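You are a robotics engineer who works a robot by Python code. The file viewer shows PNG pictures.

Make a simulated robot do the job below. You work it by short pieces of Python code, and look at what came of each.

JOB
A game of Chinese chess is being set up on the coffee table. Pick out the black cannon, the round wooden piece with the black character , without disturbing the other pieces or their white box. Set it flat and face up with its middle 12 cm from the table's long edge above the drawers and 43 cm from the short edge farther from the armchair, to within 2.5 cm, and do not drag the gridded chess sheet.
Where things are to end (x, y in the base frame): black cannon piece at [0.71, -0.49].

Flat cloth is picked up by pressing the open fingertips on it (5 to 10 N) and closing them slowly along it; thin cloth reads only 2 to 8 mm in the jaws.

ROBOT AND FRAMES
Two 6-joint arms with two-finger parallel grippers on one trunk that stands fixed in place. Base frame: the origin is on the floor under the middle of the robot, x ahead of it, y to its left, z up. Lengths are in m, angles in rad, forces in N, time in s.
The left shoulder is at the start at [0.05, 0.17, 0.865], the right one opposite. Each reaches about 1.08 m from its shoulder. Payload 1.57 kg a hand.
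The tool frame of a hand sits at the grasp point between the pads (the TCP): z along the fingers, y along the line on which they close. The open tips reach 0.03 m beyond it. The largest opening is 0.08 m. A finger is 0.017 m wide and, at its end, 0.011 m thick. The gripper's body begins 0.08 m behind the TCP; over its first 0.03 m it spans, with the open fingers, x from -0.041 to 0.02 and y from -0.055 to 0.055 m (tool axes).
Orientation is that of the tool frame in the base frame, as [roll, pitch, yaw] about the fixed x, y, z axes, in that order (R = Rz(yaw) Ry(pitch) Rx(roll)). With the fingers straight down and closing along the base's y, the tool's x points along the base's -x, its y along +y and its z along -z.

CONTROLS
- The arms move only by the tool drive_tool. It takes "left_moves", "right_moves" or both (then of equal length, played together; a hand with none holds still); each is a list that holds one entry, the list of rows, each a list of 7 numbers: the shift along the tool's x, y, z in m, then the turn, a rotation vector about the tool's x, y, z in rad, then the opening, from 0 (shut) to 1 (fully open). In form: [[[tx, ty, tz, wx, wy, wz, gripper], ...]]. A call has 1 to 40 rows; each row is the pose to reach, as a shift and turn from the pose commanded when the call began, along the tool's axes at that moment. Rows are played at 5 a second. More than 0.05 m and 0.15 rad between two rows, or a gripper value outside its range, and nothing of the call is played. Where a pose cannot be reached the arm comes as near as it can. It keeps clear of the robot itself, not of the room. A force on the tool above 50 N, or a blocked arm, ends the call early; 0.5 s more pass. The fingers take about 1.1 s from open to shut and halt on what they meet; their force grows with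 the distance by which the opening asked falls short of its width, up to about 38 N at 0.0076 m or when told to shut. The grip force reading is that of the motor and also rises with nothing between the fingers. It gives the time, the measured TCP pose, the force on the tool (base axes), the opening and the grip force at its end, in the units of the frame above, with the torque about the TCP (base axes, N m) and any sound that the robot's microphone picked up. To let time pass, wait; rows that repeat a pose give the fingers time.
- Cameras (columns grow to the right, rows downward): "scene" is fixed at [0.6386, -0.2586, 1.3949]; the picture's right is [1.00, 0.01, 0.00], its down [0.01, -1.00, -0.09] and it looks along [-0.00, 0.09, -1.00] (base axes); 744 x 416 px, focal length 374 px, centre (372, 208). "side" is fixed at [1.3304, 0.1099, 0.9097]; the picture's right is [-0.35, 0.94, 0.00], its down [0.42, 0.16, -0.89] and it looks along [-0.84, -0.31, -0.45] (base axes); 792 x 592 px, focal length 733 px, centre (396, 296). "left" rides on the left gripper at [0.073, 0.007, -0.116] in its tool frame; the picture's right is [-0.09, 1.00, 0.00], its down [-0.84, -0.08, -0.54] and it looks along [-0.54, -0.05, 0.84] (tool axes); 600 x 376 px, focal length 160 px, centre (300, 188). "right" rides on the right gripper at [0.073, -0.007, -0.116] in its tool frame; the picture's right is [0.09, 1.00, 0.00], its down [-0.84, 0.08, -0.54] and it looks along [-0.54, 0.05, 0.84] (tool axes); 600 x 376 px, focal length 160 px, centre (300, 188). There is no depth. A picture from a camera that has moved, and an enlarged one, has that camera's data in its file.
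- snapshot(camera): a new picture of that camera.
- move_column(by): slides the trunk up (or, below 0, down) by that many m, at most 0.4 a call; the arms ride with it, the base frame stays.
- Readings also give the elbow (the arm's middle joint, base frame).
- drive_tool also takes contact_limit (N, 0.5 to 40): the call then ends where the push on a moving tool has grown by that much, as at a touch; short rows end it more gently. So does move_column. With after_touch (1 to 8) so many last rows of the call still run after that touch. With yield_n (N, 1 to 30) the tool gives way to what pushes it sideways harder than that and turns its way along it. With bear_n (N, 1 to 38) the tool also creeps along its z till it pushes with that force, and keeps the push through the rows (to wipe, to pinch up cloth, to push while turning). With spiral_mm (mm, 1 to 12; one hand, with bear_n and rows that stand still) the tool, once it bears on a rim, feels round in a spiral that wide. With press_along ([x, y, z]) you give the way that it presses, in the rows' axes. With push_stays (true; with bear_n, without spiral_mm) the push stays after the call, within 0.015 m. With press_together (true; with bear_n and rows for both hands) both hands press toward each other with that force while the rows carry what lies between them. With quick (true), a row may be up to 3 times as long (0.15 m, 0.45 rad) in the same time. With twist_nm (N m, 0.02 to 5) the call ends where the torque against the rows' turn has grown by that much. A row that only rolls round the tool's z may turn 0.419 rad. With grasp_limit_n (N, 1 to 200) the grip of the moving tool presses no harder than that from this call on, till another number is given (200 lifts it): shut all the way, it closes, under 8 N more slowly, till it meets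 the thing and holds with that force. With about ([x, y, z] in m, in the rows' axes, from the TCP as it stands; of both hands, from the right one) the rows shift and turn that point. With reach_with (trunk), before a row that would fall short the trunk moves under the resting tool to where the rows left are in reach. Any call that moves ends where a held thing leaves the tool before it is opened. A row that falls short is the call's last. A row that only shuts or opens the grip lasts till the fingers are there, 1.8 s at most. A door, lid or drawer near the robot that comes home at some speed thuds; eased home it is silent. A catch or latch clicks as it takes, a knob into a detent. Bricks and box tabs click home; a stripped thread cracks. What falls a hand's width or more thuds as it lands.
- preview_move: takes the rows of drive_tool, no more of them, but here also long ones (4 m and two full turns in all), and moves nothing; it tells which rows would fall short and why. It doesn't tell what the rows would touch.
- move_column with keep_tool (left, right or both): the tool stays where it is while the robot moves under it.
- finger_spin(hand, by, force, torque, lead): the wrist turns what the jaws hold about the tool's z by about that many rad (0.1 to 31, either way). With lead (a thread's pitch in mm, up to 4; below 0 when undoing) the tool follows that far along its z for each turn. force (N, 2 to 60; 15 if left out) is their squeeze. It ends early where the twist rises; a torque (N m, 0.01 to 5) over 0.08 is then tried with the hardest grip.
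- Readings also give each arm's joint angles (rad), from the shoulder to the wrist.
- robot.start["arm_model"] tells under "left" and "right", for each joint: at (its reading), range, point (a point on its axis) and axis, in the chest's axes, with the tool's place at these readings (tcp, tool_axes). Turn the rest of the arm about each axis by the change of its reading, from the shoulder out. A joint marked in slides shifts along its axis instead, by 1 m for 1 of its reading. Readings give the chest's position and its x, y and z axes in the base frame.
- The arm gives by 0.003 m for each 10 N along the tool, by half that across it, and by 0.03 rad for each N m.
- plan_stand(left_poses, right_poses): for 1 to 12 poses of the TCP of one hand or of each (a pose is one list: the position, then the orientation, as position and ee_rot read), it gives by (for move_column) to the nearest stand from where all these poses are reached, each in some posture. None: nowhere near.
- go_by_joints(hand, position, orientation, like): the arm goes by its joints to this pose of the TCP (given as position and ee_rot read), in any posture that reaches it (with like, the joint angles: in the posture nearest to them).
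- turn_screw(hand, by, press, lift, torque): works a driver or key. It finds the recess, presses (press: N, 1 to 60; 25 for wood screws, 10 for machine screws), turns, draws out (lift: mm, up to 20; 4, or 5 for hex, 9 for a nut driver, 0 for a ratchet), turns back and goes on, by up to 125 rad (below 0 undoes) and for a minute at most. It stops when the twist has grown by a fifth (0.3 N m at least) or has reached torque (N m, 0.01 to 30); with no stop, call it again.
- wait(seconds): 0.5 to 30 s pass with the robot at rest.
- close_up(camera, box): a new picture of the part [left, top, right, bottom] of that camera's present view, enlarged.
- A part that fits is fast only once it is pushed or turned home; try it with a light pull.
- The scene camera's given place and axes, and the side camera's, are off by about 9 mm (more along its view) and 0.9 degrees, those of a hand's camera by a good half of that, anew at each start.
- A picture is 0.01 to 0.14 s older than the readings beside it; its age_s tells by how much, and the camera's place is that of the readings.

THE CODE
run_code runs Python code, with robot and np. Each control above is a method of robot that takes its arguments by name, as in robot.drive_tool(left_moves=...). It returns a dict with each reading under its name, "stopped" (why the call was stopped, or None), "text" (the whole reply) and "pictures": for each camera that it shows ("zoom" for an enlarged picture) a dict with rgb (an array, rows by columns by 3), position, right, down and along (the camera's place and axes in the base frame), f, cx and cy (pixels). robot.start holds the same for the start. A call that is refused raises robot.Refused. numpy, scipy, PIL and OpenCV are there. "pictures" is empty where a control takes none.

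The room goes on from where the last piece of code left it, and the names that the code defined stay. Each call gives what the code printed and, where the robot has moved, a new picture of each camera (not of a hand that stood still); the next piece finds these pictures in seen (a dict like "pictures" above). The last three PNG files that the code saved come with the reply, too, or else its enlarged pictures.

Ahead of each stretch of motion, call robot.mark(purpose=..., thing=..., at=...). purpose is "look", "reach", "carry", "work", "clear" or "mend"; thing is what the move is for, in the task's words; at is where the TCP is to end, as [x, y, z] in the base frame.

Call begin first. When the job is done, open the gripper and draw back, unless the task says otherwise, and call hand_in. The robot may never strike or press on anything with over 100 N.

Request:
begin()

```text
The code runs in /workdir/runs/start0.
time_s: 0.0
left_position: [0.7928, 0.1686, 0.6444]
left_ee_rot: [3.142, 0.0, -3.14]
left_ft_force: [-0.5, 0.4, 0.2]
left_wrist_torque: [-0.03, -0.02, 0.02]
left_finger_gap: 0.08
left_gripper_force: 0.0
left_joint angles: [0.0, 0.0, 0.159, 0.185, 0.0, -1.571, 0.0]
left_elbow: [0.6932, 0.1703, 0.8667]
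right_position: [0.4236, -0.4369, 0.6439]
right_ee_rot: [3.142, 0.0, -3.141]
right_ft_force: [0.3, -0.3, -0.3]
right_wrist_torque: [-0.02, 0.02, -0.02]
right_finger_gap: 0.08
right_gripper_force: 0.1
right_joint angles: [0.62, 0.0, 0.03, 0.03, 0.0, -1.571, -0.62]
right_elbow: [0.3414, -0.378, 0.8659]
trunk travel left (down, up): [-0.37, 0.6]
chest position: [0.0011, -0.0011, 0.8652]
chest axes: [[1.0, 0.0, -0.0004], [0.0, 1.0, 0.0004], [0.0004, -0.0004, 1.0]]
at 0 s; pictures: scene, right, left, side
```

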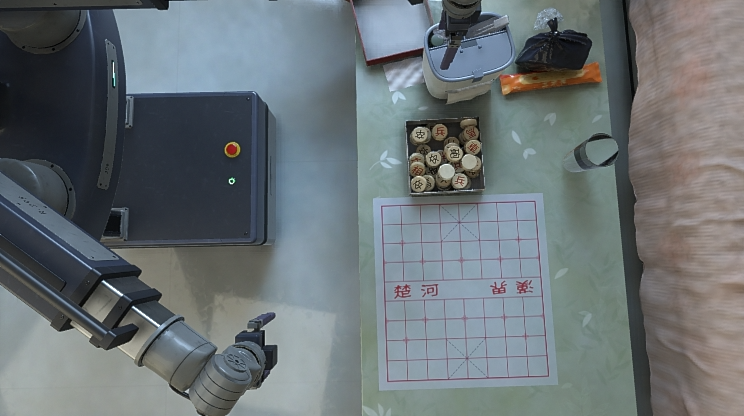

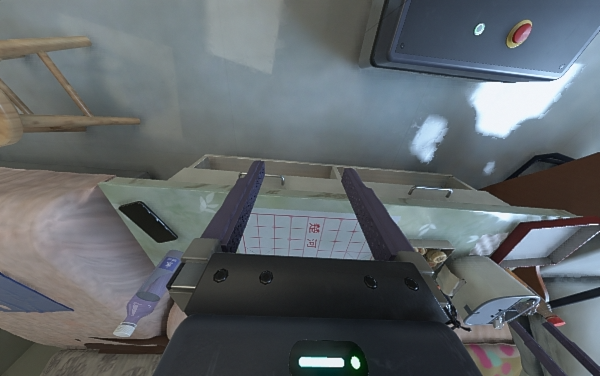

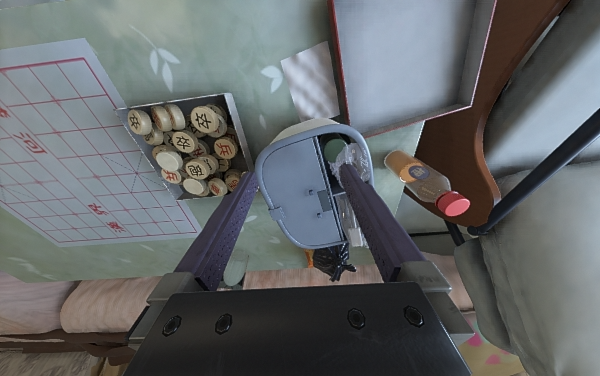

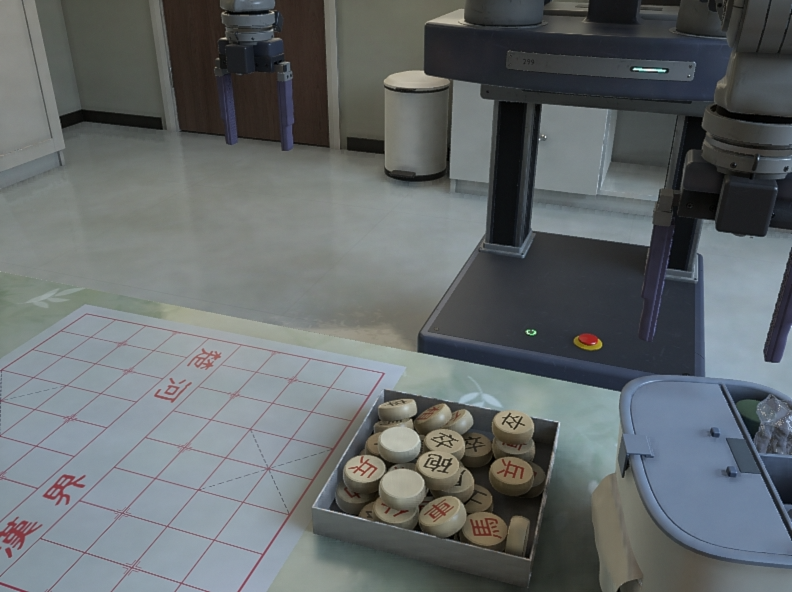

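```python
from PIL import Image
import cv2
print({k:v for k,v in robot.start.items() if k not in('pictures',)})
z1=robot.close_up(camera='scene',box=[395,108,495,204])
z2=robot.close_up(camera='side',box=[310,375,570,590])
z3=robot.close_up(camera='left',box=[110,85,260,210])
for n,z in zip('abc',(z1,z2,z3)):
    p=z['pictures']['zoom']
    print({k:v for k,v in p.items() if k!='rgb'},p['rgb'].shape)
    Image.fromarray(p['rgb']).save(n+'.png')
```

```text
{'stopped': None, 'text': 'time_s: 0.0\nleft_position: [0.7928, 0.1686, 0.6444]\nleft_ee_rot: [3.142, 0.0, -3.14]\nleft_ft_force: [-0.5, 0.4, 0.2]\nleft_wrist_torque: [-0.03, -0.02, 0.02]\nleft_finger_gap: 0.08\nleft_gripper_force: 0.0\nleft_joint angles: [0.0, 0.0, 0.159, 0.185, 0.0, -1.571, 0.0]\nleft_elbow: [0.6932, 0.1703, 0.8667]\nright_position: [0.4236, -0.4369, 0.6439]\nright_ee_rot: [3.142, 0.0, -3.141]\nright_ft_force: [0.3, -0.3, -0.3]\nright_wrist_torque: [-0.02, 0.02, -0.02]\nright_finger_gap: 0.08\nright_gripper_force: 0.1\nright_joint angles: [0.62, 0.0, 0.03, 0.03, 0.0, -1.571, -0.62]\nright_elbow: [0.3414, -0.378, 0.8659]\ntrunk travel left (down, up): [-0.37, 0.6]\nchest position: [0.0011, -0.0011, 0.8652]\nchest axes: [[1.0, 0.0, -0.0004], [0.0, 1.0, 0.0004], [0.0004, -0.0004, 1.0]]', 'time_s': 0.0, 'left_position': [0.7928, 0.1686, 0.6444], 'left_ee_rot': [3.142, 0.0, -3.14], 'left_ft_force': [-0.5, 0.4, 0.2], 'left_wrist_torque': [-0.03, -0.02, 0.02], 'left_finger_gap': 0.08, 'left_gripper_force': 0.0, 'left_joint angles': [0.0, 0.0, 0.159, 0.185, 0.0, -1.571, 0.0], 'left_elbow': [0.6932, 0.1703, 0.8667], 'right_position': [0.4236, -0.4369, 0.6439], 'right_ee_rot': [3.142, 0.0, -3.141], 'right_ft_force': [0.3, -0.3, -0.3], 'right_wrist_torque': [-0.02, 0.02, -0.02], 'right_finger_gap': 0.08, 'right_gripper_force':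 0.1, 'right_joint angles': [0.62, 0.0, 0.03, 0.03, 0.0, -1.571, -0.62], 'right_elbow': [0.3414, -0.378, 0.8659], 'trunk travel left (down, up)': [-0.37, 0.6], 'chest position': [0.0011, -0.0011, 0.8652], 'chest axes': [[1.0, 0.0, -0.0004], [0.0, 1.0, 0.0004], [0.0004, -0.0004, 1.0]], 'arm_model': {'left': {'at': [0.0, 0.0, 0.15813, 0.18448, 0.0, -1.5708, 0.0], 'range': [[-1.8675, 1.8675], [0.0, 0.0], [0.0, 0.24435], [0.0, 0.24435], [-2.86234, 2.86234], [-2.00713, 2.00713], [-3.00197, 3.00197]], 'point': [[0.0497, 0.1703, -0.1094], [0.0496, 0.1703, 0.0006], [0.4878, 0.1703, 0.0008], [0.6922, 0.1703, 0.0009], [0.6922, 0.1703, 0.0009], [0.7922, 0.1703, 0.001], [0.7922, 0.1703, -0.064]], 'axis': [[-0.0004, 0.0004, 1.0], [0.0, 0.0, 0.0], [1.0, 0.0, 0.0005], [1.0, 0.0, 0.0005], [-1.0, 0.0, -0.0005], [0.0, -1.0, 0.0003], [-0.0004, 0.0003, 1.0]], 'slides': [False, False, True, True, False, False, False], 'tcp': [0.7923, 0.1702, -0.219], 'tool_axes': [[-1.0, 0.0, -0.0004], [0.0, 1.0, -0.0003], [0.0004, -0.0003, -1.0]]}, 'right': {'at': [0.62012, 0.0, 0.02897, 0.02897, 0.0, -1.5708, -0.61994], 'range': [[-1.8675, 1.8675], [0.0, 0.0], [0.0, 0.24435], [0.0, 0.24435], [-2.86234, 2.86234], [-2.00713, 2.00713], [-3.00197, 3.00197]], 'point': [[0.0497, -0.1697, -0.1092], [0.0496, -0.1697, 0.0008], [0.3011, -0.3492, 0.0009], [0.3409, -0.3777, 0.001], [0.3409, -0.3777, 0.001], [0.4223, -0.4358, 0.001], [0.4224, -0.4358, -0.064]], 'axis': [[0.0004, -0.0004, -1.0], [0.0, 0.0, 0.0], [0.8139, -0.5811, 0.0006], [0.8139, -0.5811, 0.0006], [0.8139, -0.5811, 0.0006], [-0.5811, -0.8138, 0.0001], [0.0004, -0.0004, -1.0]], 'slides': [False, False, True, True, False, False, False], 'tcp': [0.4224, -0.4359, -0.219], 'tool_axes': [[-1.0, 0.0, -0.0004], [0.0, 1.0, -0.0004], [0.0004, -0.0004, -1.0]]}}}
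{'position': array([ 0.6386, -0.2586,  1.3949]), 'right': array([1.    , 0.0054, 0.    ]), 'down': array([ 0.0053, -0.9957, -0.0927]), 'along': array([-5.000e-04,  9.270e-02, -9.957e-01]), 'f': 1619.9, 'cx': 55.7, 'cy': 433.3, 'age_s': 0.081} (416, 744, 3)
{'position': array([1.3304, 0.1099, 0.9097]), 'right': array([-0.3476,  0.9376,  0.    ]), 'down': array([ 0.425 ,  0.1576, -0.8914]), 'along': array([-0.8358, -0.3098, -0.4533]), 'f': 2018.2, 'cx': 274.8, 'cy': -217.5, 'age_s': 0.083} (592, 792, 3)
{'position': array([0.7232, 0.1766, 0.7612]), 'right': array([9.090e-02, 9.959e-01, 9.000e-04]), 'down': array([ 0.8368, -0.0768,  0.5422]), 'along': array([ 0.54  , -0.0486, -0.8403]), 'f': 481.2, 'cx': 645.9, 'cy': 309.8, 'age_s': 0.032} (376, 600, 3)
at 0 s; pictures: a.png, b.png, c.png
```

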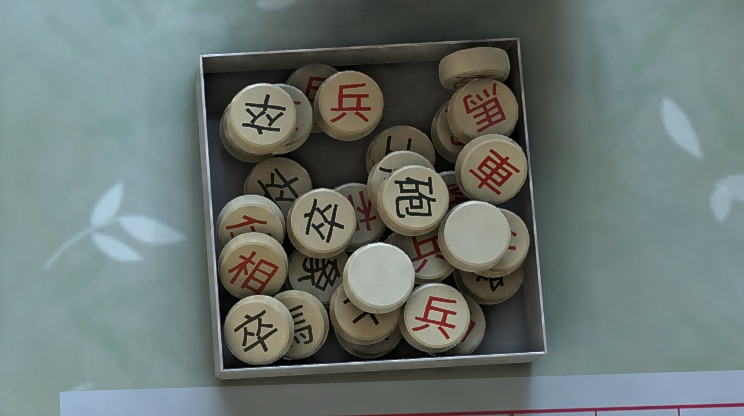

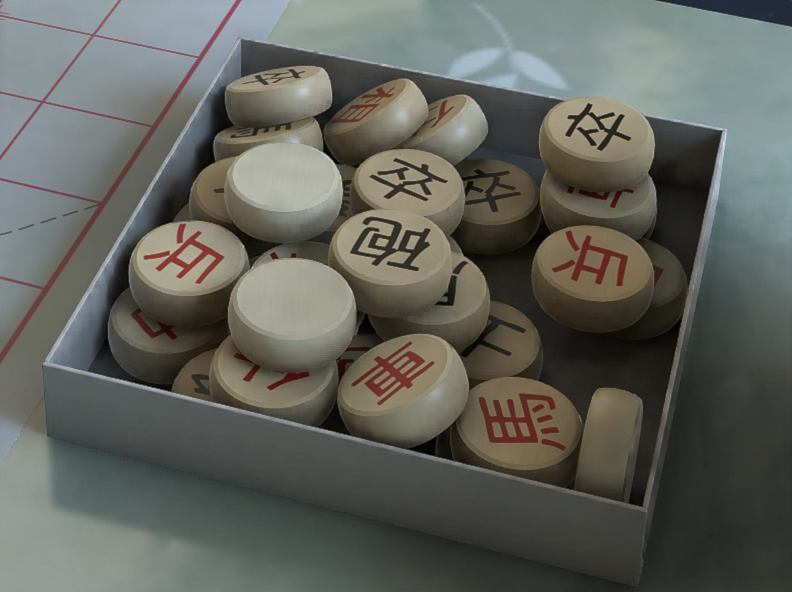

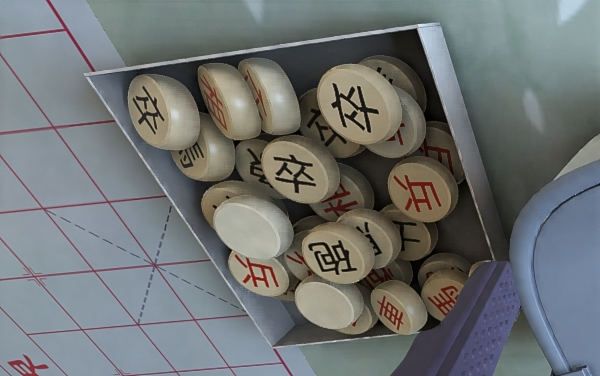

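```python
from scipy.spatial.transform import Rotation as Rot
from scipy.optimize import least_squares
A,B,C=[z['pictures']['zoom'] for z in (z1,z2,z3)]
def ray(p,uv):
    d=np.array(p['along'])+np.array(p['right'])*(uv[0]-p['cx'])/p['f']+np.array(p['down'])*(uv[1]-p['cy'])/p['f']
    return np.array(p['position']),d/np.linalg.norm(d)
def proj(p,X):
    v=np.array(X)-p['position']; z=v@p['along']
    return np.stack([p['cx']+p['f']*(v@p['right'])/z,p['cy']+p['f']*(v@p['down'])/z],-1)
def tri(obs):
    M=np.zeros((3,3));b=np.zeros(3)
    for p,uv in obs:
        o,d=ray(p,uv);P=np.eye(3)-np.outer(d,d);M+=P;b+=P@o
    X=np.linalg.solve(M,b)
    return X,[np.round(proj(p,X)-uv,1) for p,uv in obs]
def onz(p,uv,z):
    o,d=ray(p,uv);return o+d*(z-o[2])/d[2]
pts={'cannon':[(413,199),(390,243),(331,253)],
'zu_mid':[(321,221),(407,180),(294,173)],
'blank1':[(379,275),(282,177),(247,229)],
'blank2':[(477,233),(292,294),(325,305)],
'bing_low':[(436,316),(189,254),(256,274)],
'bing_top':[(349,103),(594,264),(418,190)],
'zu_top':[(262,115),(597,126),(352,105)],
'ju':[(494,170),(397,374),(392,310)],
'zu_cor':[(257,330),(276,77),(148,111)],
'c1':[(200,55),(725,129),(440,24)],
'c2':[(519,38),(645,510),None],
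'c3':[(546,353),(44,364),(272,346)],
'c4':[(219,371),(240,38),(85,74)]}
for k,v in pts.items():
    X,e=tri([(p,np.array(uv)) for p,uv in zip((A,B,C),v) if uv]);print(k,X.round(4),e)
z4=robot.close_up(camera='side',box=[370,420,502,520])
z5=robot.close_up(camera='left',box=[150,130,250,205])
z6=robot.close_up(camera='scene',box=[392,118,516,188])
for n,z in zip('abc',(z4,z5,z6)):
    Image.fromarray(z['pictures']['zoom']['rgb']).save(n+'.png')
```

```text
cannon [ 0.8405 -0.0353  0.4841] [array([-2.6, -4.7]), array([-8.7,  1.7]), array([-0.1,  0.6])]
zu_mid [ 0.7911 -0.0446  0.4702] [array([-0.6, -5.7]), array([-9. ,  2.3]), array([-1.4, -1.5])]
blank1 [ 0.8202 -0.0796  0.4839] [array([-3. , -4.4]), array([-8.3,  1. ]), array([0.5, 0.9])]
blank2 [ 0.8764 -0.0554  0.4862] [array([-2.2, -4.6]), array([-8.1,  2.4]), array([-0.8,  0.2])]
bing_low [ 0.8552 -0.1005  0.473 ] [array([-2.6, -5.8]), array([-12.1,  -0.3]), array([ 1. , -0.3])]
bing_top [0.8089 0.0257 0.4682] [array([ 0.1, -4.8]), array([-7.3,  2.1]), array([-1.2, -1.4])]
zu_top [0.7557 0.014  0.4833] [array([-0.4, -5.2]), array([-7.,  3.]), array([-2. , -1.4])]
ju [ 0.8893 -0.017   0.478 ] [array([-1.8, -3.8]), array([-7.5,  1.5]), array([-0.2,  0.2])]
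zu_cor [ 0.7513 -0.1085  0.4715] [array([-4.3, -6.5]), array([-10.6,   1.6]), array([0.5, 1.6])]
c1 [0.7217 0.0585 0.464 ] [array([-0.6, -9.6]), array([ 3.5, 16.1]), array([-17. ,  -3.8])]
c2 [0.9082 0.0629 0.4708] [array([-0.6, -2.1]), array([-4.3,  0.8])]
c3 [ 0.9168 -0.1223  0.4722] [array([-5.1, -4.5]), array([-11.4,   0.4]), array([1.2, 1.4])]
c4 [ 0.7298 -0.1318  0.4698] [array([-3.7, -7.2]), array([-11.6,   1.2]), array([0.4, 0.6])]
at 0 s; pictures: a.png, b.png, c.png
```

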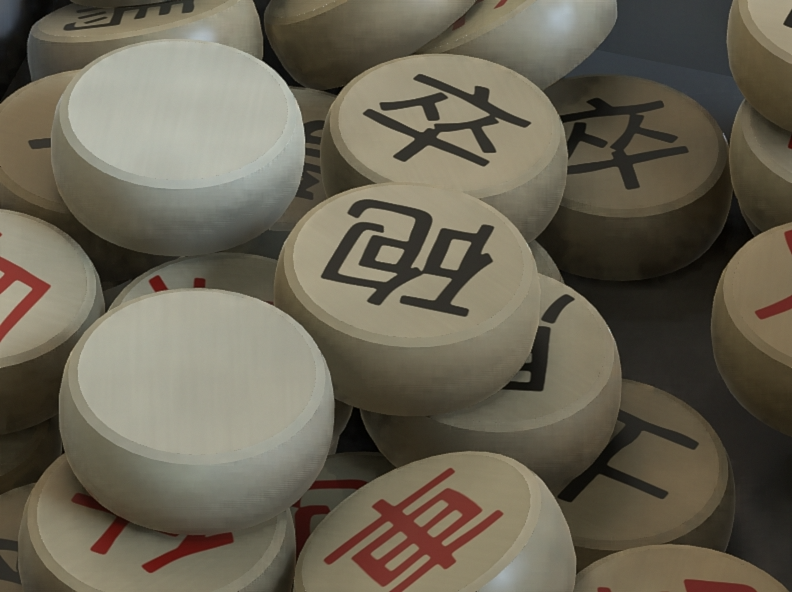

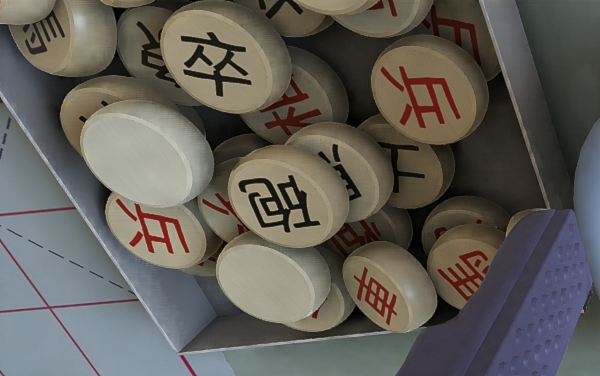

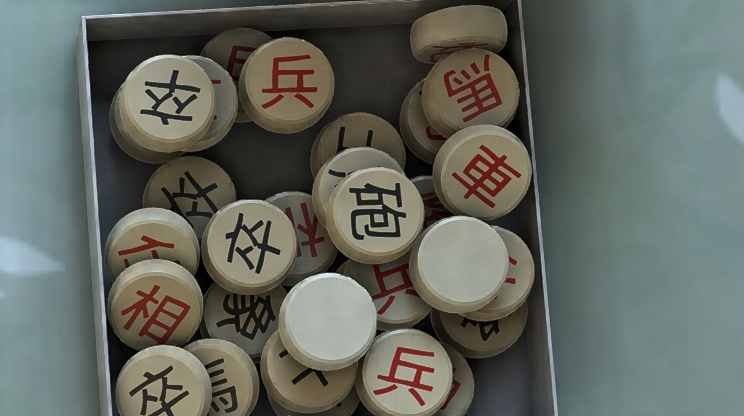

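```python
D,E,F=[z['pictures']['zoom'] for z in (z4,z5,z6)]
z7=robot.close_up(camera='side',box=[190,55,322,155])
z8=robot.close_up(camera='side',box=[610,240,792,376])
z9=robot.close_up(camera='right',box=[200,140,400,265])
for n,z in zip('abc',(z7,z8,z9)):
    Image.fromarray(z['pictures']['zoom']['rgb']).save(n+'.png')
for dz in (0.02,0.05,0.1,0.15):
    r=robot.preview_move(right_moves=[[[0,0,dz,0,0,0,1]]]);print(dz,r['text'])
print(robot.plan_stand(right_poses=[[0.84,-0.035,0.5,np.pi,0,np.pi]])['text'])
print(robot.plan_stand(right_poses=[[0.84,-0.035,0.5,np.pi,0,np.pi],[0.84,-0.035,0.54,np.pi,0,np.pi],[0.71,-0.49,0.455,np.pi,0,np.pi]])['text'])
```

```text
0.02 right hand would fall short: row 1 (row 1: the arm can't take that pose from this posture; short by 0.02 m and 0.0 rad; no clear posture reaches the last pose from here; with reach_with the robot looks for a place from which the rows are in reach)
0.05 right hand would fall short: row 1 (row 1: the arm can't take that pose from this posture; short by 0.049 m and 0.0 rad; the last pose is in reach with the trunk moved by -0.05 m; with reach_with the robot looks for a place from which the rows are in reach)
0.1 right hand would fall short: row 1 (row 1: the arm can't take that pose from this posture; short by 0.099 m and 0.0 rad; the last pose is in reach with the trunk moved by -0.1 m; with reach_with the robot looks for a place from which the rows are in reach)
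0.15 right hand would fall short: row 1 (row 1: the arm can't take that pose from this posture; short by 0.149 m and 0.0 rad; the last pose is in reach with the trunk moved by -0.15 m; with reach_with the robot looks for a place from which the rows are in reach)
by: None
by: None
at 0 s; pictures: scene, side, a.png, b.png, c.png
```

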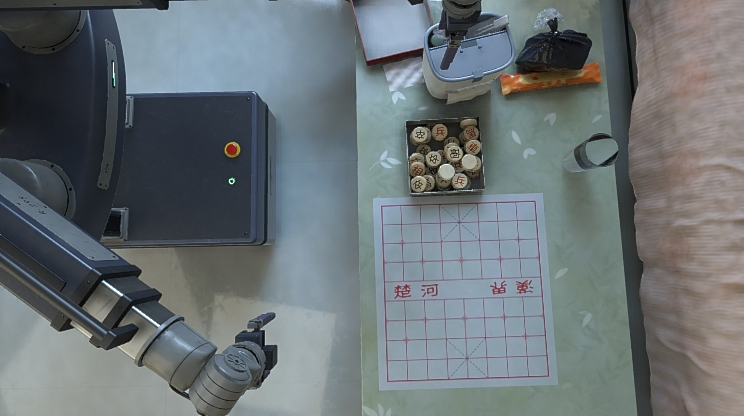

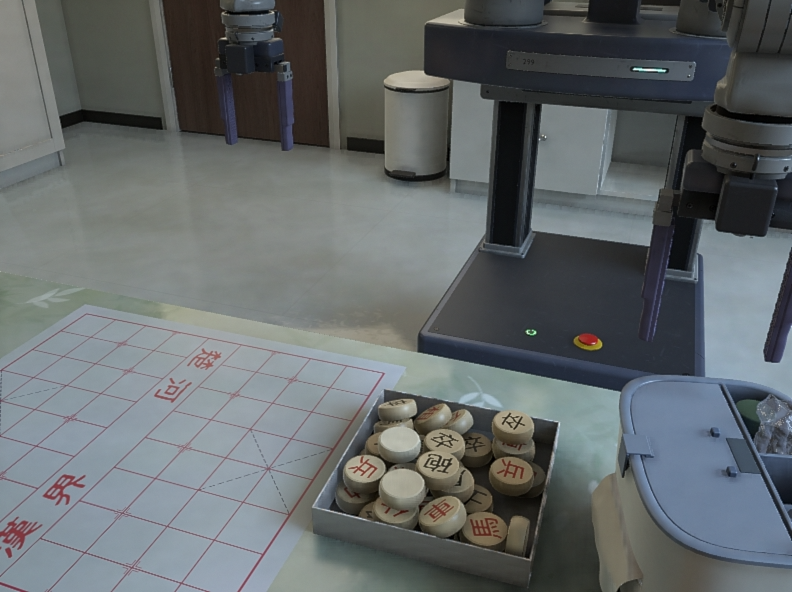

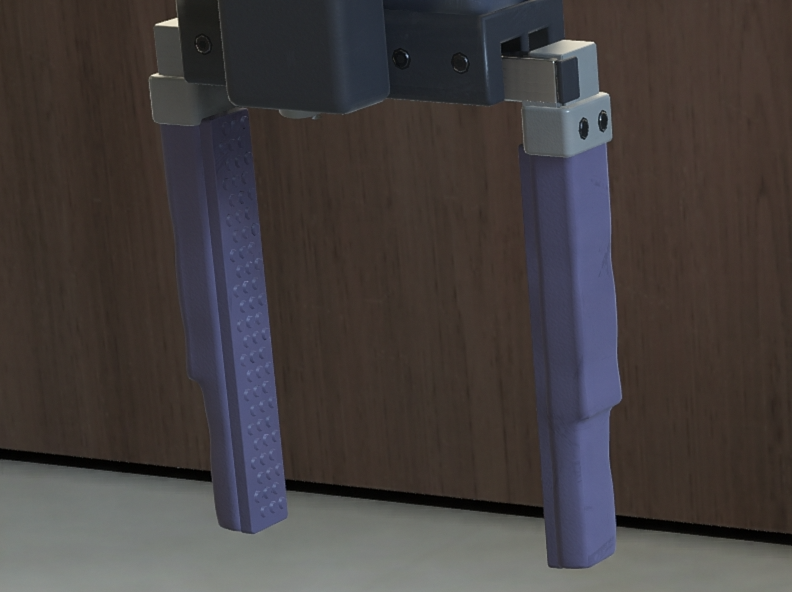

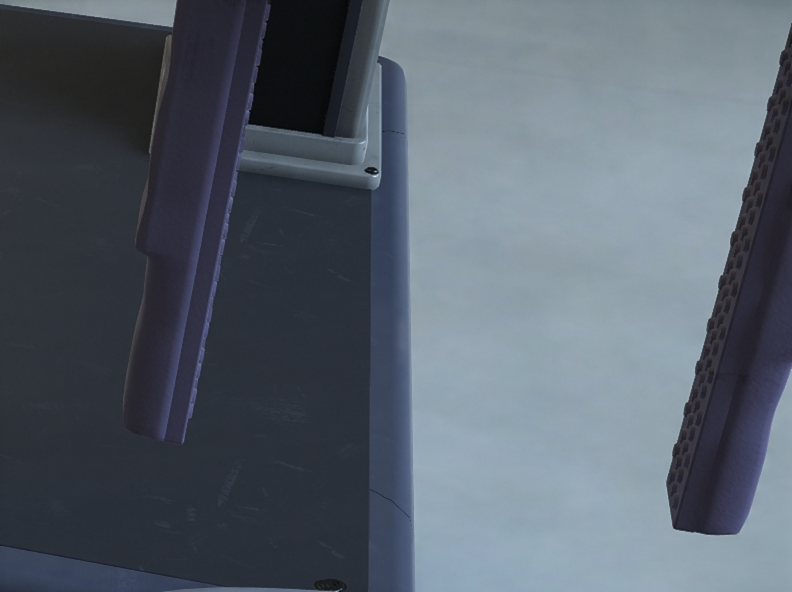

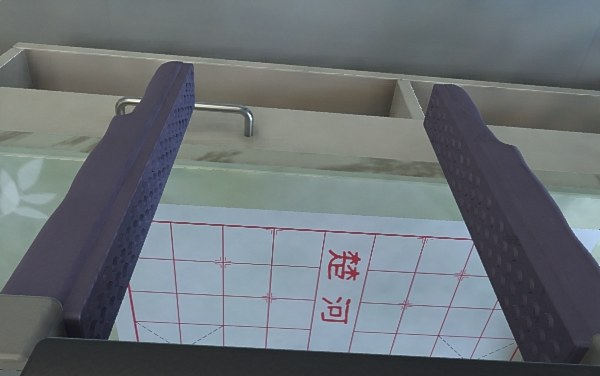

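```python
SZ={'scene':(744,416),'side':(792,592),'left':(600,376),'right':(600,376)}
def mosaic(cam,box,k=6):
    W,H=SZ[cam]; base=robot.snapshot(camera=cam)['pictures'][cam]
    l,t,r,b=box; out=np.zeros(((b-t)*k,(r-l)*k,3),np.uint8)
    P={kk:base[kk] for kk in('position','right','down','along')}
    P['f']=base['f']*k;P['cx']=(base['cx']-l)*k;P['cy']=(base['cy']-t)*k
    tw=int(np.ceil(W/k));th=int(H/k)
    for y in range(t,b,th-2):
        for x in range(l,r,tw-2):
            x0=min(x,W-tw);y0=min(y,H-th-1)
            z=robot.close_up(camera=cam,box=[x0,y0,x0+tw,y0+th])['pictures']['zoom']
            s=P['f']/z['f']
            # pixel-edge convention
            M=np.array([[s,0,P['cx']-s*z['cx']+0.5*s-0.5],[0,s,P['cy']-s*z['cy']+0.5*s-0.5]])
            w=cv2.warpAffine(z['rgb'],M,out.shape[1::-1],flags=cv2.INTER_LINEAR)
            m=cv2.warpAffine(np.full(z['rgb'].shape[:2],255,np.uint8),M,out.shape[1::-1])==255
            out[m]=w[m]
    P['rgb']=out
    return P
MS=mosaic('scene',(340,90,600,416),4)
MD=mosaic('side',(0,280,600,592),3)
ML=mosaic('left',(0,20,280,260),5)
for n,p in zip('abc',(MS,MD,ML)): Image.fromarray(p['rgb']).save(n+'.png'); print(p['rgb'].shape)
```

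```text
(1304, 1040, 3)
(936, 1800, 3)
(1200, 1400, 3)
at 0 s; pictures: a.png, b.png, c.png
```

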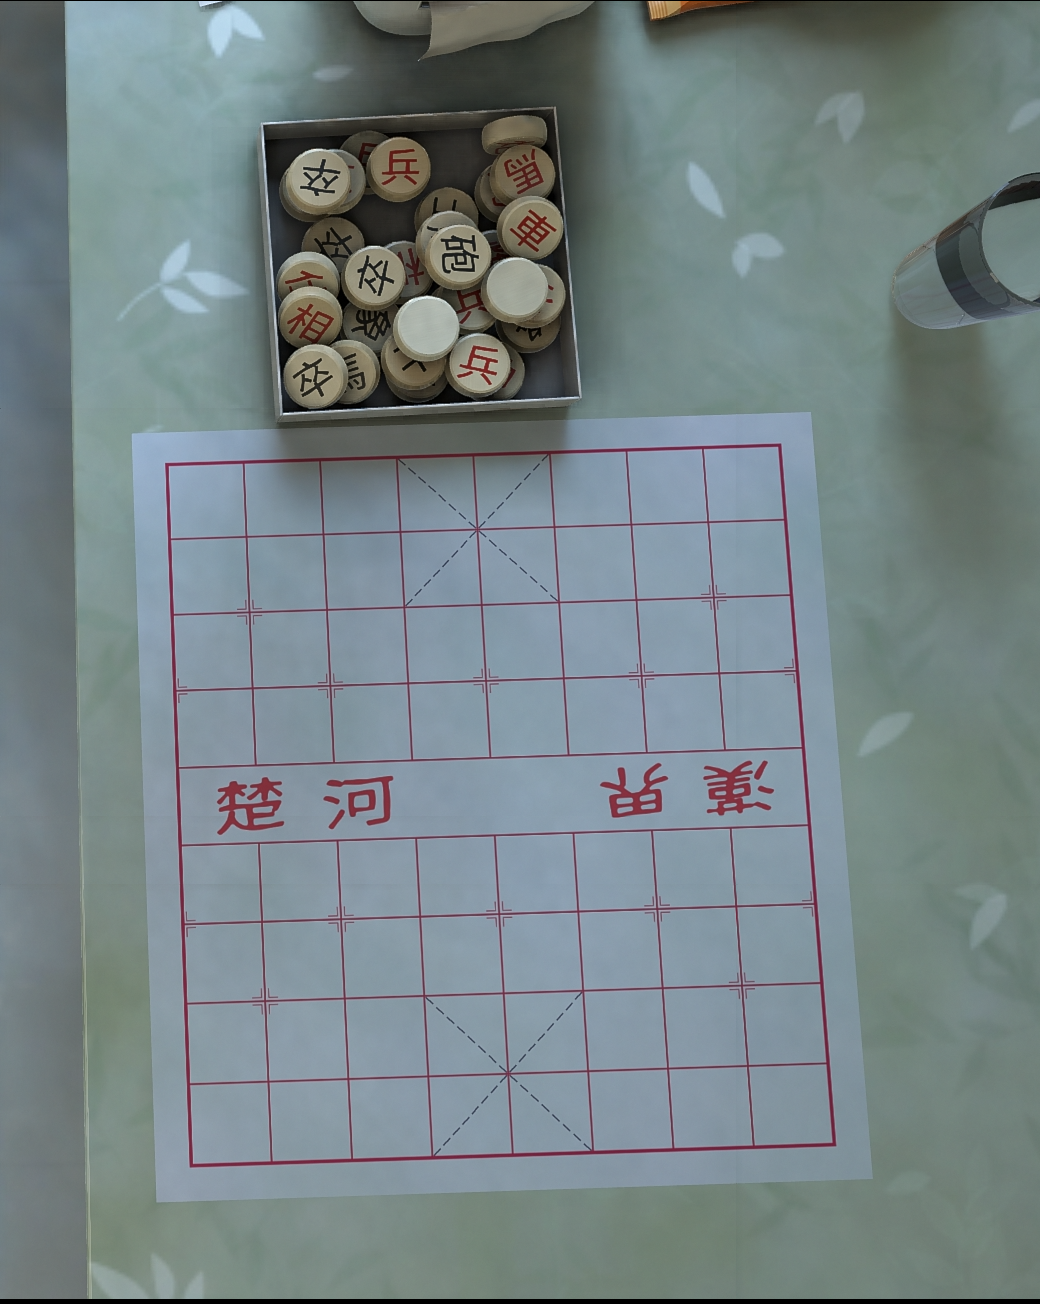

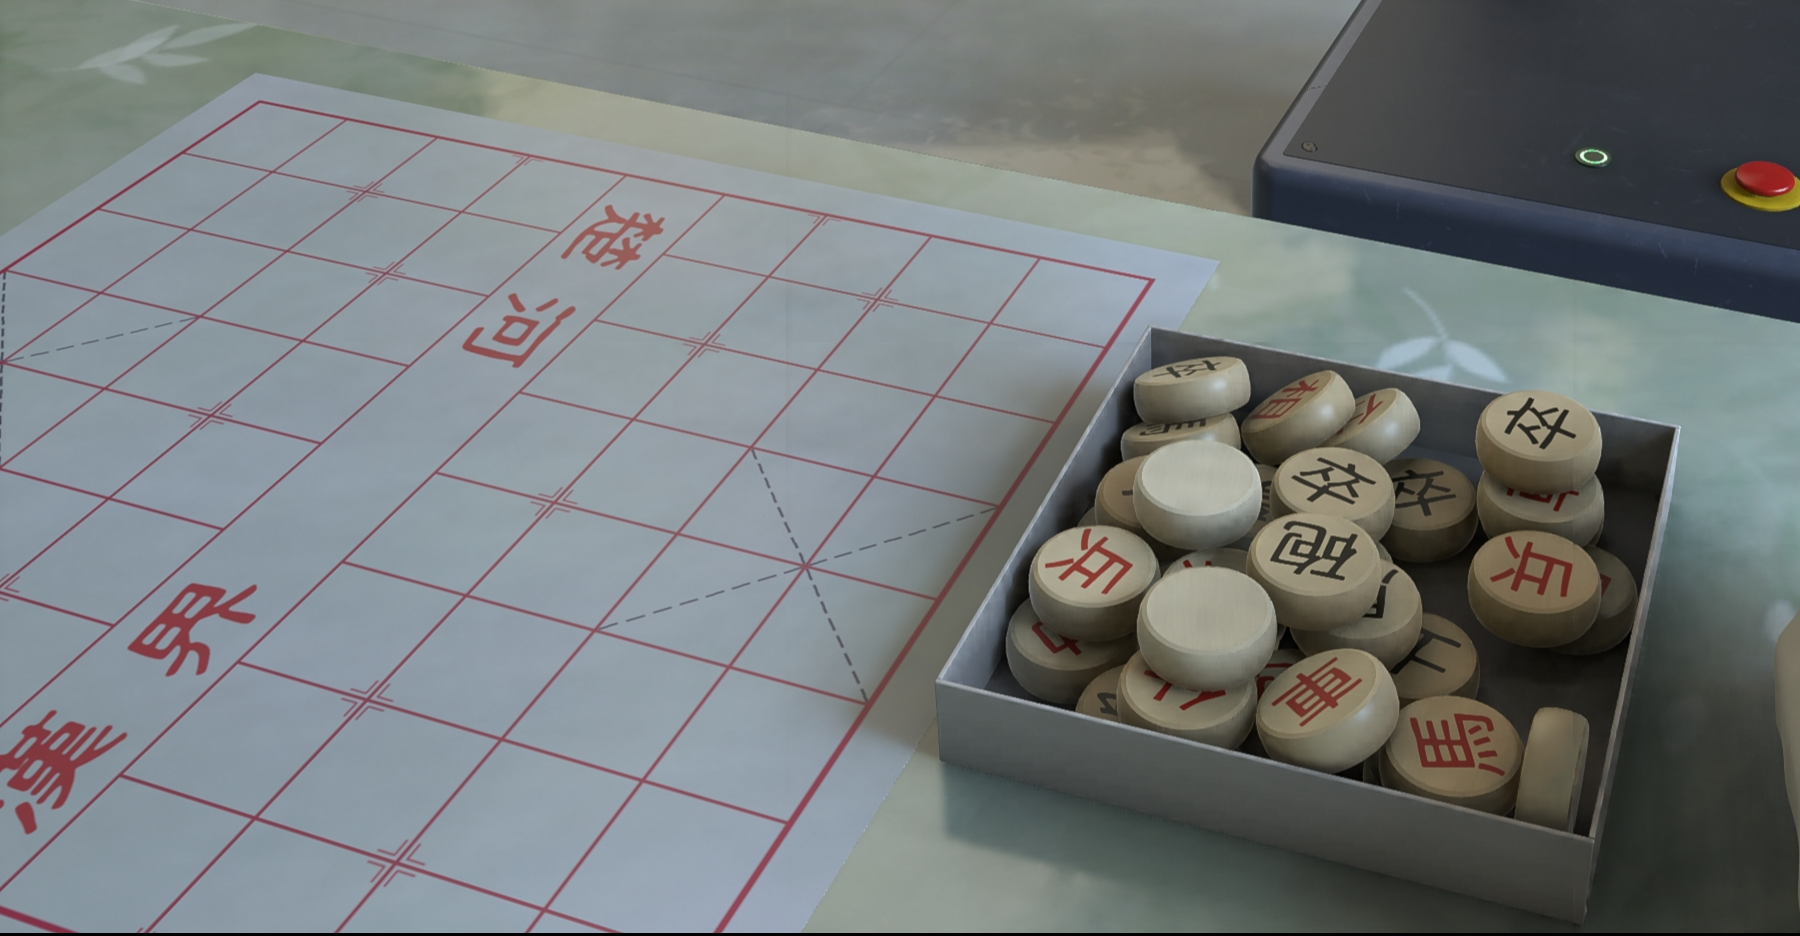

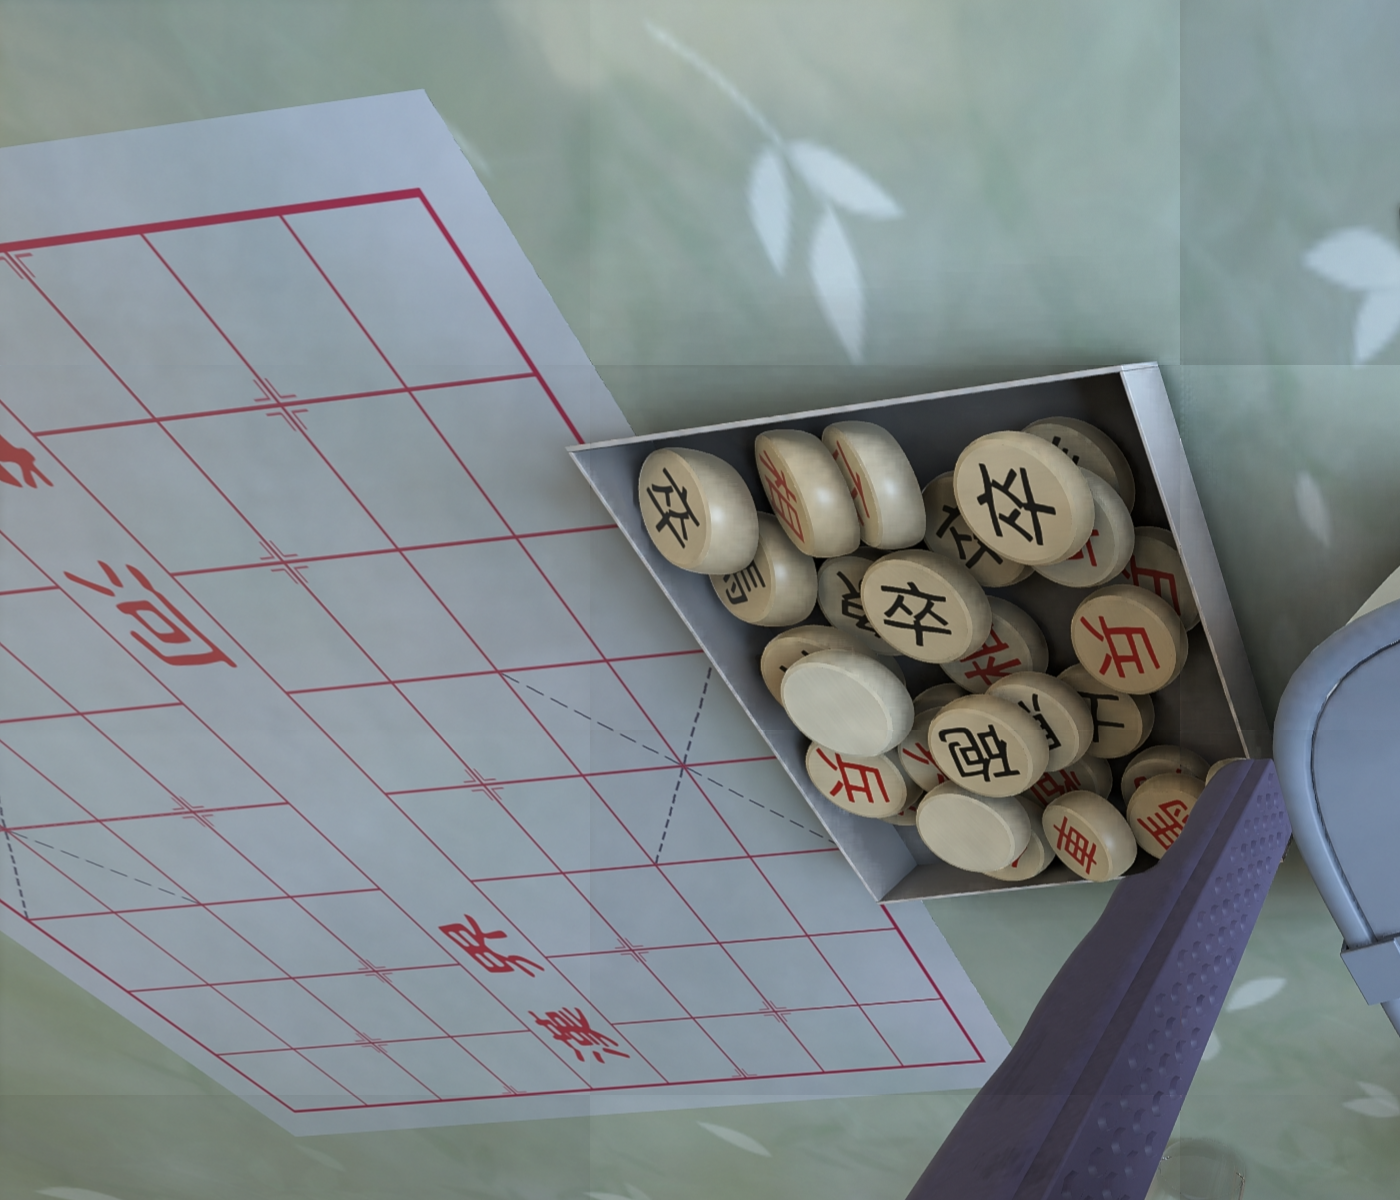

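```python
Z7,Z8,Z9=[z['pictures']['zoom'] for z in (z7,z8,z9)]
def corr(p,c):
    Rm=np.stack([p['right'],p['down'],p['along']],1)
    U,_,Vt=np.linalg.svd(Rm);Rm=U@Vt
    R2=Rm@Rot.from_rotvec(c[3:]).as_matrix()
    q=dict(p);q['position']=np.array(p['position'])+Rm@c[:3];q['right'],q['down'],q['along']=R2.T
    return q
cams=['scene','side','left','right']
gobs=[('scene',MS,{(0,0):(167,464),(8,0):(780,445),(0,9):(191,1165),(8,9):(834,1144),(1,2):(249,611),(7,2):(713,597),(4,1):(478,529),(4,8):(508,1073),(1,7):(265,1001),(7,7):(742,985),(4,3):(486,681)}),
('side',MD,{(0,0):(1153,280),(0,9):(260,101),(1,2):(878,299),(2,3):(705,343),(4,3):(554,502),(6,3):(368,701),(7,2):(397,863),(4,1):(806,567),(1,7):(366,191),(2,6):(386,273),(4,6):(211,416)}),
('left',ML,{(0,0):(419,192),(8,0):(984,1061),(8,9):(295,1111),(1,2):(280,405),(2,3):(286,562),(4,3):(485,785),(4,1):(684,766),(7,2):(774,1012),(6,3):(630,951),(4,6):(192,812),(6,6):(375,971),(7,7):(372,1043)}),
('right',Z9,{(1,7):(223,263),(2,6):(270,298),(2,3):(408,305),(1,2):(462,275),(0,5):(326,231),(0,4):(376,234)})]
free=[[('scene',MS,(261,123)),('side',MD,(1680,426)),('left',ML,(1157,362))],
[('scene',MS,(555,107)),('side',MD,(1594,840))],
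[('scene',MS,(581,398)),('side',MD,(937,682)),('left',ML,(880,903))],
[('scene',MS,(279,415)),('side',MD,(1151,327)),('left',ML,(566,449))]]
S=robot.start
def toolpt(r,h,v): return np.array(r[h+'_position'])+Rot.from_euler('xyz',r[h+'_ee_rot']).apply(v)
w=0.008
known=[('side',Z7,(251,533),toolpt(S,'right',[-w,-.04,.03])),('side',Z7,(287,519),toolpt(S,'right',[w,-.04,.03])),('side',Z7,(548,567),toolpt(S,'right',[-w,.04,.03])),
('side',Z8,(183,444),toolpt(S,'left',[-w,-.04,.03])),('side',Z8,(672,528),toolpt(S,'left',[-w,.04,.03])),('side',Z8,(667,484),toolpt(S,'left',[w,.04,.03])),
('right',Z9,(193,64),toolpt(S,'right',[w,-.04,.03])),('right',Z9,(195,105),toolpt(S,'right',[-w,-.04,.03])),('right',Z9,(434,84),toolpt(S,'right',[w,.04,.03])),('right',Z9,(424,123),toolpt(S,'right',[-w,.04,.03])),
('left',ML,(1273,760),toolpt(S,'left',[w,-.04,.03]))]
def gp(g,i,j):
    c,s=np.cos(g[3]),np.sin(g[3]);u,v=i*g[4],-j*g[5]
    return np.array([g[0]+c*u-s*v,g[1]+s*u+c*v,g[2]])
def BA():
    x0=np.r_[np.zeros(24),0.665,-0.165,0.425,0.02,0.05,0.05,np.concatenate([tri([(p,np.array(uv)) for c,p,uv in f])[0] for f in free])]
    def res(x,show=False):
        cc={c:x[6*i:6*i+6] for i,c in enumerate(cams)};g=x[24:30];r=[]
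        for c in cams:
            s=1 if c in('scene','side') else .55
            r+=list(cc[c]/(s*np.array([.005,.005,.008,.009,.009,.009])))
        for c,p,d in gobs:
            q=corr(p,cc[c]);e=np.array([proj(q,gp(g,*ij))-uv for ij,uv in d.items()]);r+=list(e.ravel())
            if show:print(c,'grid rms',np.sqrt((e**2).mean()).round(2))
        for k,f in enumerate(free):
            e=np.array([proj(corr(p,cc[c]),x[30+3*k:33+3*k])-uv for c,p,uv in f]);r+=list(e.ravel()/1.5)
            if show:print('free',x[30+3*k:33+3*k].round(4),e.round(1).tolist())
        for c,p,uv,X in known:
            e=(proj(corr(p,cc[c]),X)-uv)*np.linalg.norm(X-p['position'])/p['f'];r+=list(e/0.0007)
            if show:print('known mm',c,(e*1e3).round(1))
        return np.array(r)
    s=least_squares(res,x0,x_scale=0.01);res(s.x,True)
    sd=np.sqrt(np.diag(np.linalg.inv(s.jac.T@s.jac)))
    print('grid',s.x[24:30].round(4),sd[24:30].round(4))
    cc={c:s.x[6*i:6*i+6] for i,c in enumerate(cams)}
    for c in cams:print(c,cc[c].round(4))
    return cc,s.x[24:30]
CC,G=BA()
Ac,Bc,Cc=corr(A,CC['scene']),corr(B,CC['side']),corr(C,CC['left'])
for k,v in pts.items():
    X,e=tri([(p,np.array(uv)) for p,uv in zip((Ac,Bc,Cc),v) if uv]);print(k,X.round(4),e)
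print(gp(G,1,7),gp(G,1,6))
```

```text
scene grid rms 0.53
side grid rms 0.75
left grid rms 1.03
right grid rms 0.74
free [0.7206 0.063  0.4578] [[-1.4, -3.5], [10.2, 8.7], [-13.1, 1.4]]
free [0.9085 0.0659 0.4617] [[-0.3, -0.8], [-0.3, 0.1]]
free [ 0.9147 -0.1224  0.4608] [[-1.2, 0.2], [-0.1, 0.0], [0.3, 0.8]]
free [ 0.7275 -0.1288  0.4614] [[1.6, -0.0], [-1.9, -3.0], [2.2, -1.4]]
known mm side [0.8 0.3]
known mm side [ 0.3 -0.4]
known mm side [-1.1 -0.2]
known mm side [0.4 0.1]
known mm side [-1.1 -0.4]
known mm side [-1.5 -0.7]
known mm right [ 0.2 -0.4]
known mm right [0.  0.3]
known mm right [-0.3 -0.5]
known mm right [-0.6  0.1]
known mm left [2.8 0.1]
grid [ 0.6567 -0.1551  0.431   0.0097  0.0492  0.0479] [0.0007 0.0005 0.0006 0.0014 0.0001 0.0001]
scene [-0.0032  0.0026  0.0075  0.0126 -0.0039  0.0276]
side [-0.0036 -0.0024 -0.0071 -0.0115  0.0045  0.0021]
left [-0.0028 -0.0096  0.0086 -0.0006  0.004  -0.0035]
right [-0.005  -0.0013 -0.0009 -0.0083  0.0017  0.0037]
cannon [ 0.8381 -0.0336  0.4746] [array([-2.6,  0.8]), array([-0.8, -1.1]), array([2. , 2.3])]
zu_mid [ 0.7888 -0.0421  0.4614] [array([0.5, 0.6]), array([-0.3, -1.7]), array([ 1.4, -0.3])]
blank1 [ 0.8175 -0.0779  0.4743] [array([-1.2,  1.6]), array([ 1.5, -1.2]), array([1.7, 1.6])]
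blank2 [ 0.8739 -0.0545  0.4758] [array([-1.8,  0.6]), array([0.5, 0.7]), array([0.3, 1.5])]
bing_low [ 0.8524 -0.0995  0.4625] [array([-0.1,  0.1]), array([-1.5, -2. ]), array([ 1.6, -0. ])]
bing_top [0.8071 0.0282 0.4597] [array([-1.4,  1.2]), array([-2. , -3.1]), array([3.2, 1.6])]
zu_top [0.7541 0.0172 0.4761] [array([-0.7,  1.2]), array([-0.5, -2.6]), array([3. , 1.5])]
ju [ 0.8872 -0.016   0.4675] [array([-2.7,  1.2]), array([-0.9, -1. ]), array([1.8, 2.1])]
zu_cor [ 0.7486 -0.1057  0.4626] [array([-0.4,  0.7]), array([ 0.2, -1.4]), array([1.8, 0.9])]
c1 [0.7209 0.0621 0.4578] [array([-1.2, -2.1]), array([8. , 8.2]), array([-9.9, -0.1])]
c2 [0.9091 0.0653 0.4618] [array([-0. , -0.1]), array([-0.2,  0. ])]
c3 [ 0.9142 -0.1226  0.4605] [array([-1.9,  0.9]), array([ 0.4, -0. ]), array([0.8, 1.4])]
c4 [ 0.7271 -0.1287  0.4609] [array([1.3, 0.4]), array([-0.2, -1.5]), array([ 1.1, -1.1])]
[ 0.70911423 -0.49025125  0.43098846] [ 0.70865059 -0.44231098  0.43098846]
at 0 s; pictures: none, as the robot has not moved
```

```python
free[0][2]=('left',ML,(1121,365))
CC,G=BA()
Ac,Bc,Cc=corr(A,CC['scene']),corr(B,CC['side']),corr(C,CC['left'])
P0={}
for k,v in pts.items():
    if k[0]=='c' and k!='cannon':continue
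    X,e=tri([(p,np.array(uv)) for p,uv in zip((Ac,Bc,Cc),v) if uv]);print(k,X.round(4),e);P0[k]=X
print(gp(G,1,7),gp(G,1,6))
HS=mosaic('scene',(415,125,490,195),6)
HD=mosaic('side',(350,410,530,560),6)
HL=mosaic('left',(145,120,240,205),6)
for n,p,s in zip('abc',(HS,HD,HL),(2,1,2)): Image.fromarray(cv2.resize(p['rgb'],None,fx=s,fy=s,interpolation=cv2.INTER_CUBIC)).save(n+'.png')
```

```text
scene grid rms 0.42
side grid rms 0.48
left grid rms 0.83
right grid rms 0.75
free [0.7197 0.0593 0.4607] [[-0.2, 0.3], [0.5, 0.2], [-0.3, 0.2]]
free [0.907  0.0659 0.4612] [[-0.2, -0.6], [-0.3, 0.1]]
free [ 0.9141 -0.1216  0.4605] [[-0.0, -0.4], [0.5, 0.9], [-1.4, 0.2]]
free [ 0.7264 -0.1284  0.4606] [[1.7, -0.0], [-0.9, -1.3], [1.0, -1.1]]
known mm side [0.9 0.3]
known mm side [ 0.4 -0.4]
known mm side [-1. -0.]
known mm side [0.9 0.3]
known mm side [-0.3  0. ]
known mm side [-0.7 -0.3]
known mm right [ 0.2 -0.3]
known mm right [0.  0.3]
known mm right [-0.3 -0.4]
known mm right [-0.6  0.2]
known mm left [ 0.3 -0.1]
grid [ 0.6553 -0.1546  0.4303  0.0105  0.0492  0.048 ] [0.0007 0.0005 0.0006 0.0014 0.0001 0.0001]
scene [-0.0051 -0.0001  0.0091  0.0101 -0.0029  0.0271]
side [-0.0035 -0.0005 -0.0052 -0.009   0.0045 -0.0002]
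left [-0.0001 -0.0089  0.007   0.0011  0.004  -0.0011]
right [-0.0052 -0.0008 -0.0008 -0.005   0.003   0.003 ]
cannon [ 0.8373 -0.033   0.4739] [array([-1.7,  0.4]), array([0.4, 0.6]), array([0.2, 1.4])]
zu_mid [ 0.7879 -0.0416  0.4607] [array([1.1, 0.2]), array([0.8, 0. ]), array([-0.5, -0.9])]
blank1 [ 0.8167 -0.0774  0.4736] [array([-0.5,  1.4]), array([2.4, 0.1]), array([0.2, 0.9])]
blank2 [ 0.8732 -0.0539  0.4752] [array([-0.7,  0.1]), array([1.6, 2.1]), array([-1.2,  0.7])]
bing_low [ 0.8516 -0.0989  0.4619] [array([ 0.7, -0.2]), array([-0.7, -0.8]), array([ 0.3, -0.6])]
bing_top [0.8063 0.0289 0.459 ] [array([-0.6,  0.5]), array([-0.2, -0.8]), array([0.9, 0.7])]
zu_top [0.753  0.0177 0.4752] [array([-0.3,  0.8]), array([ 1.1, -0.4]), array([0.4, 0.7])]
ju [ 0.8865 -0.0153  0.467 ] [array([-1.5,  0.5]), array([0.5, 0.8]), array([0.1, 1.2])]
zu_cor [ 0.7476 -0.1053  0.4618] [array([-0.3,  0.7]), array([ 1.1, -0.2]), array([0.3, 0.6])]
[ 0.70804295 -0.48995137  0.43028908] [ 0.70754025 -0.4419651   0.43028908]
at 0 s; pictures: a.png, b.png, c.png
```

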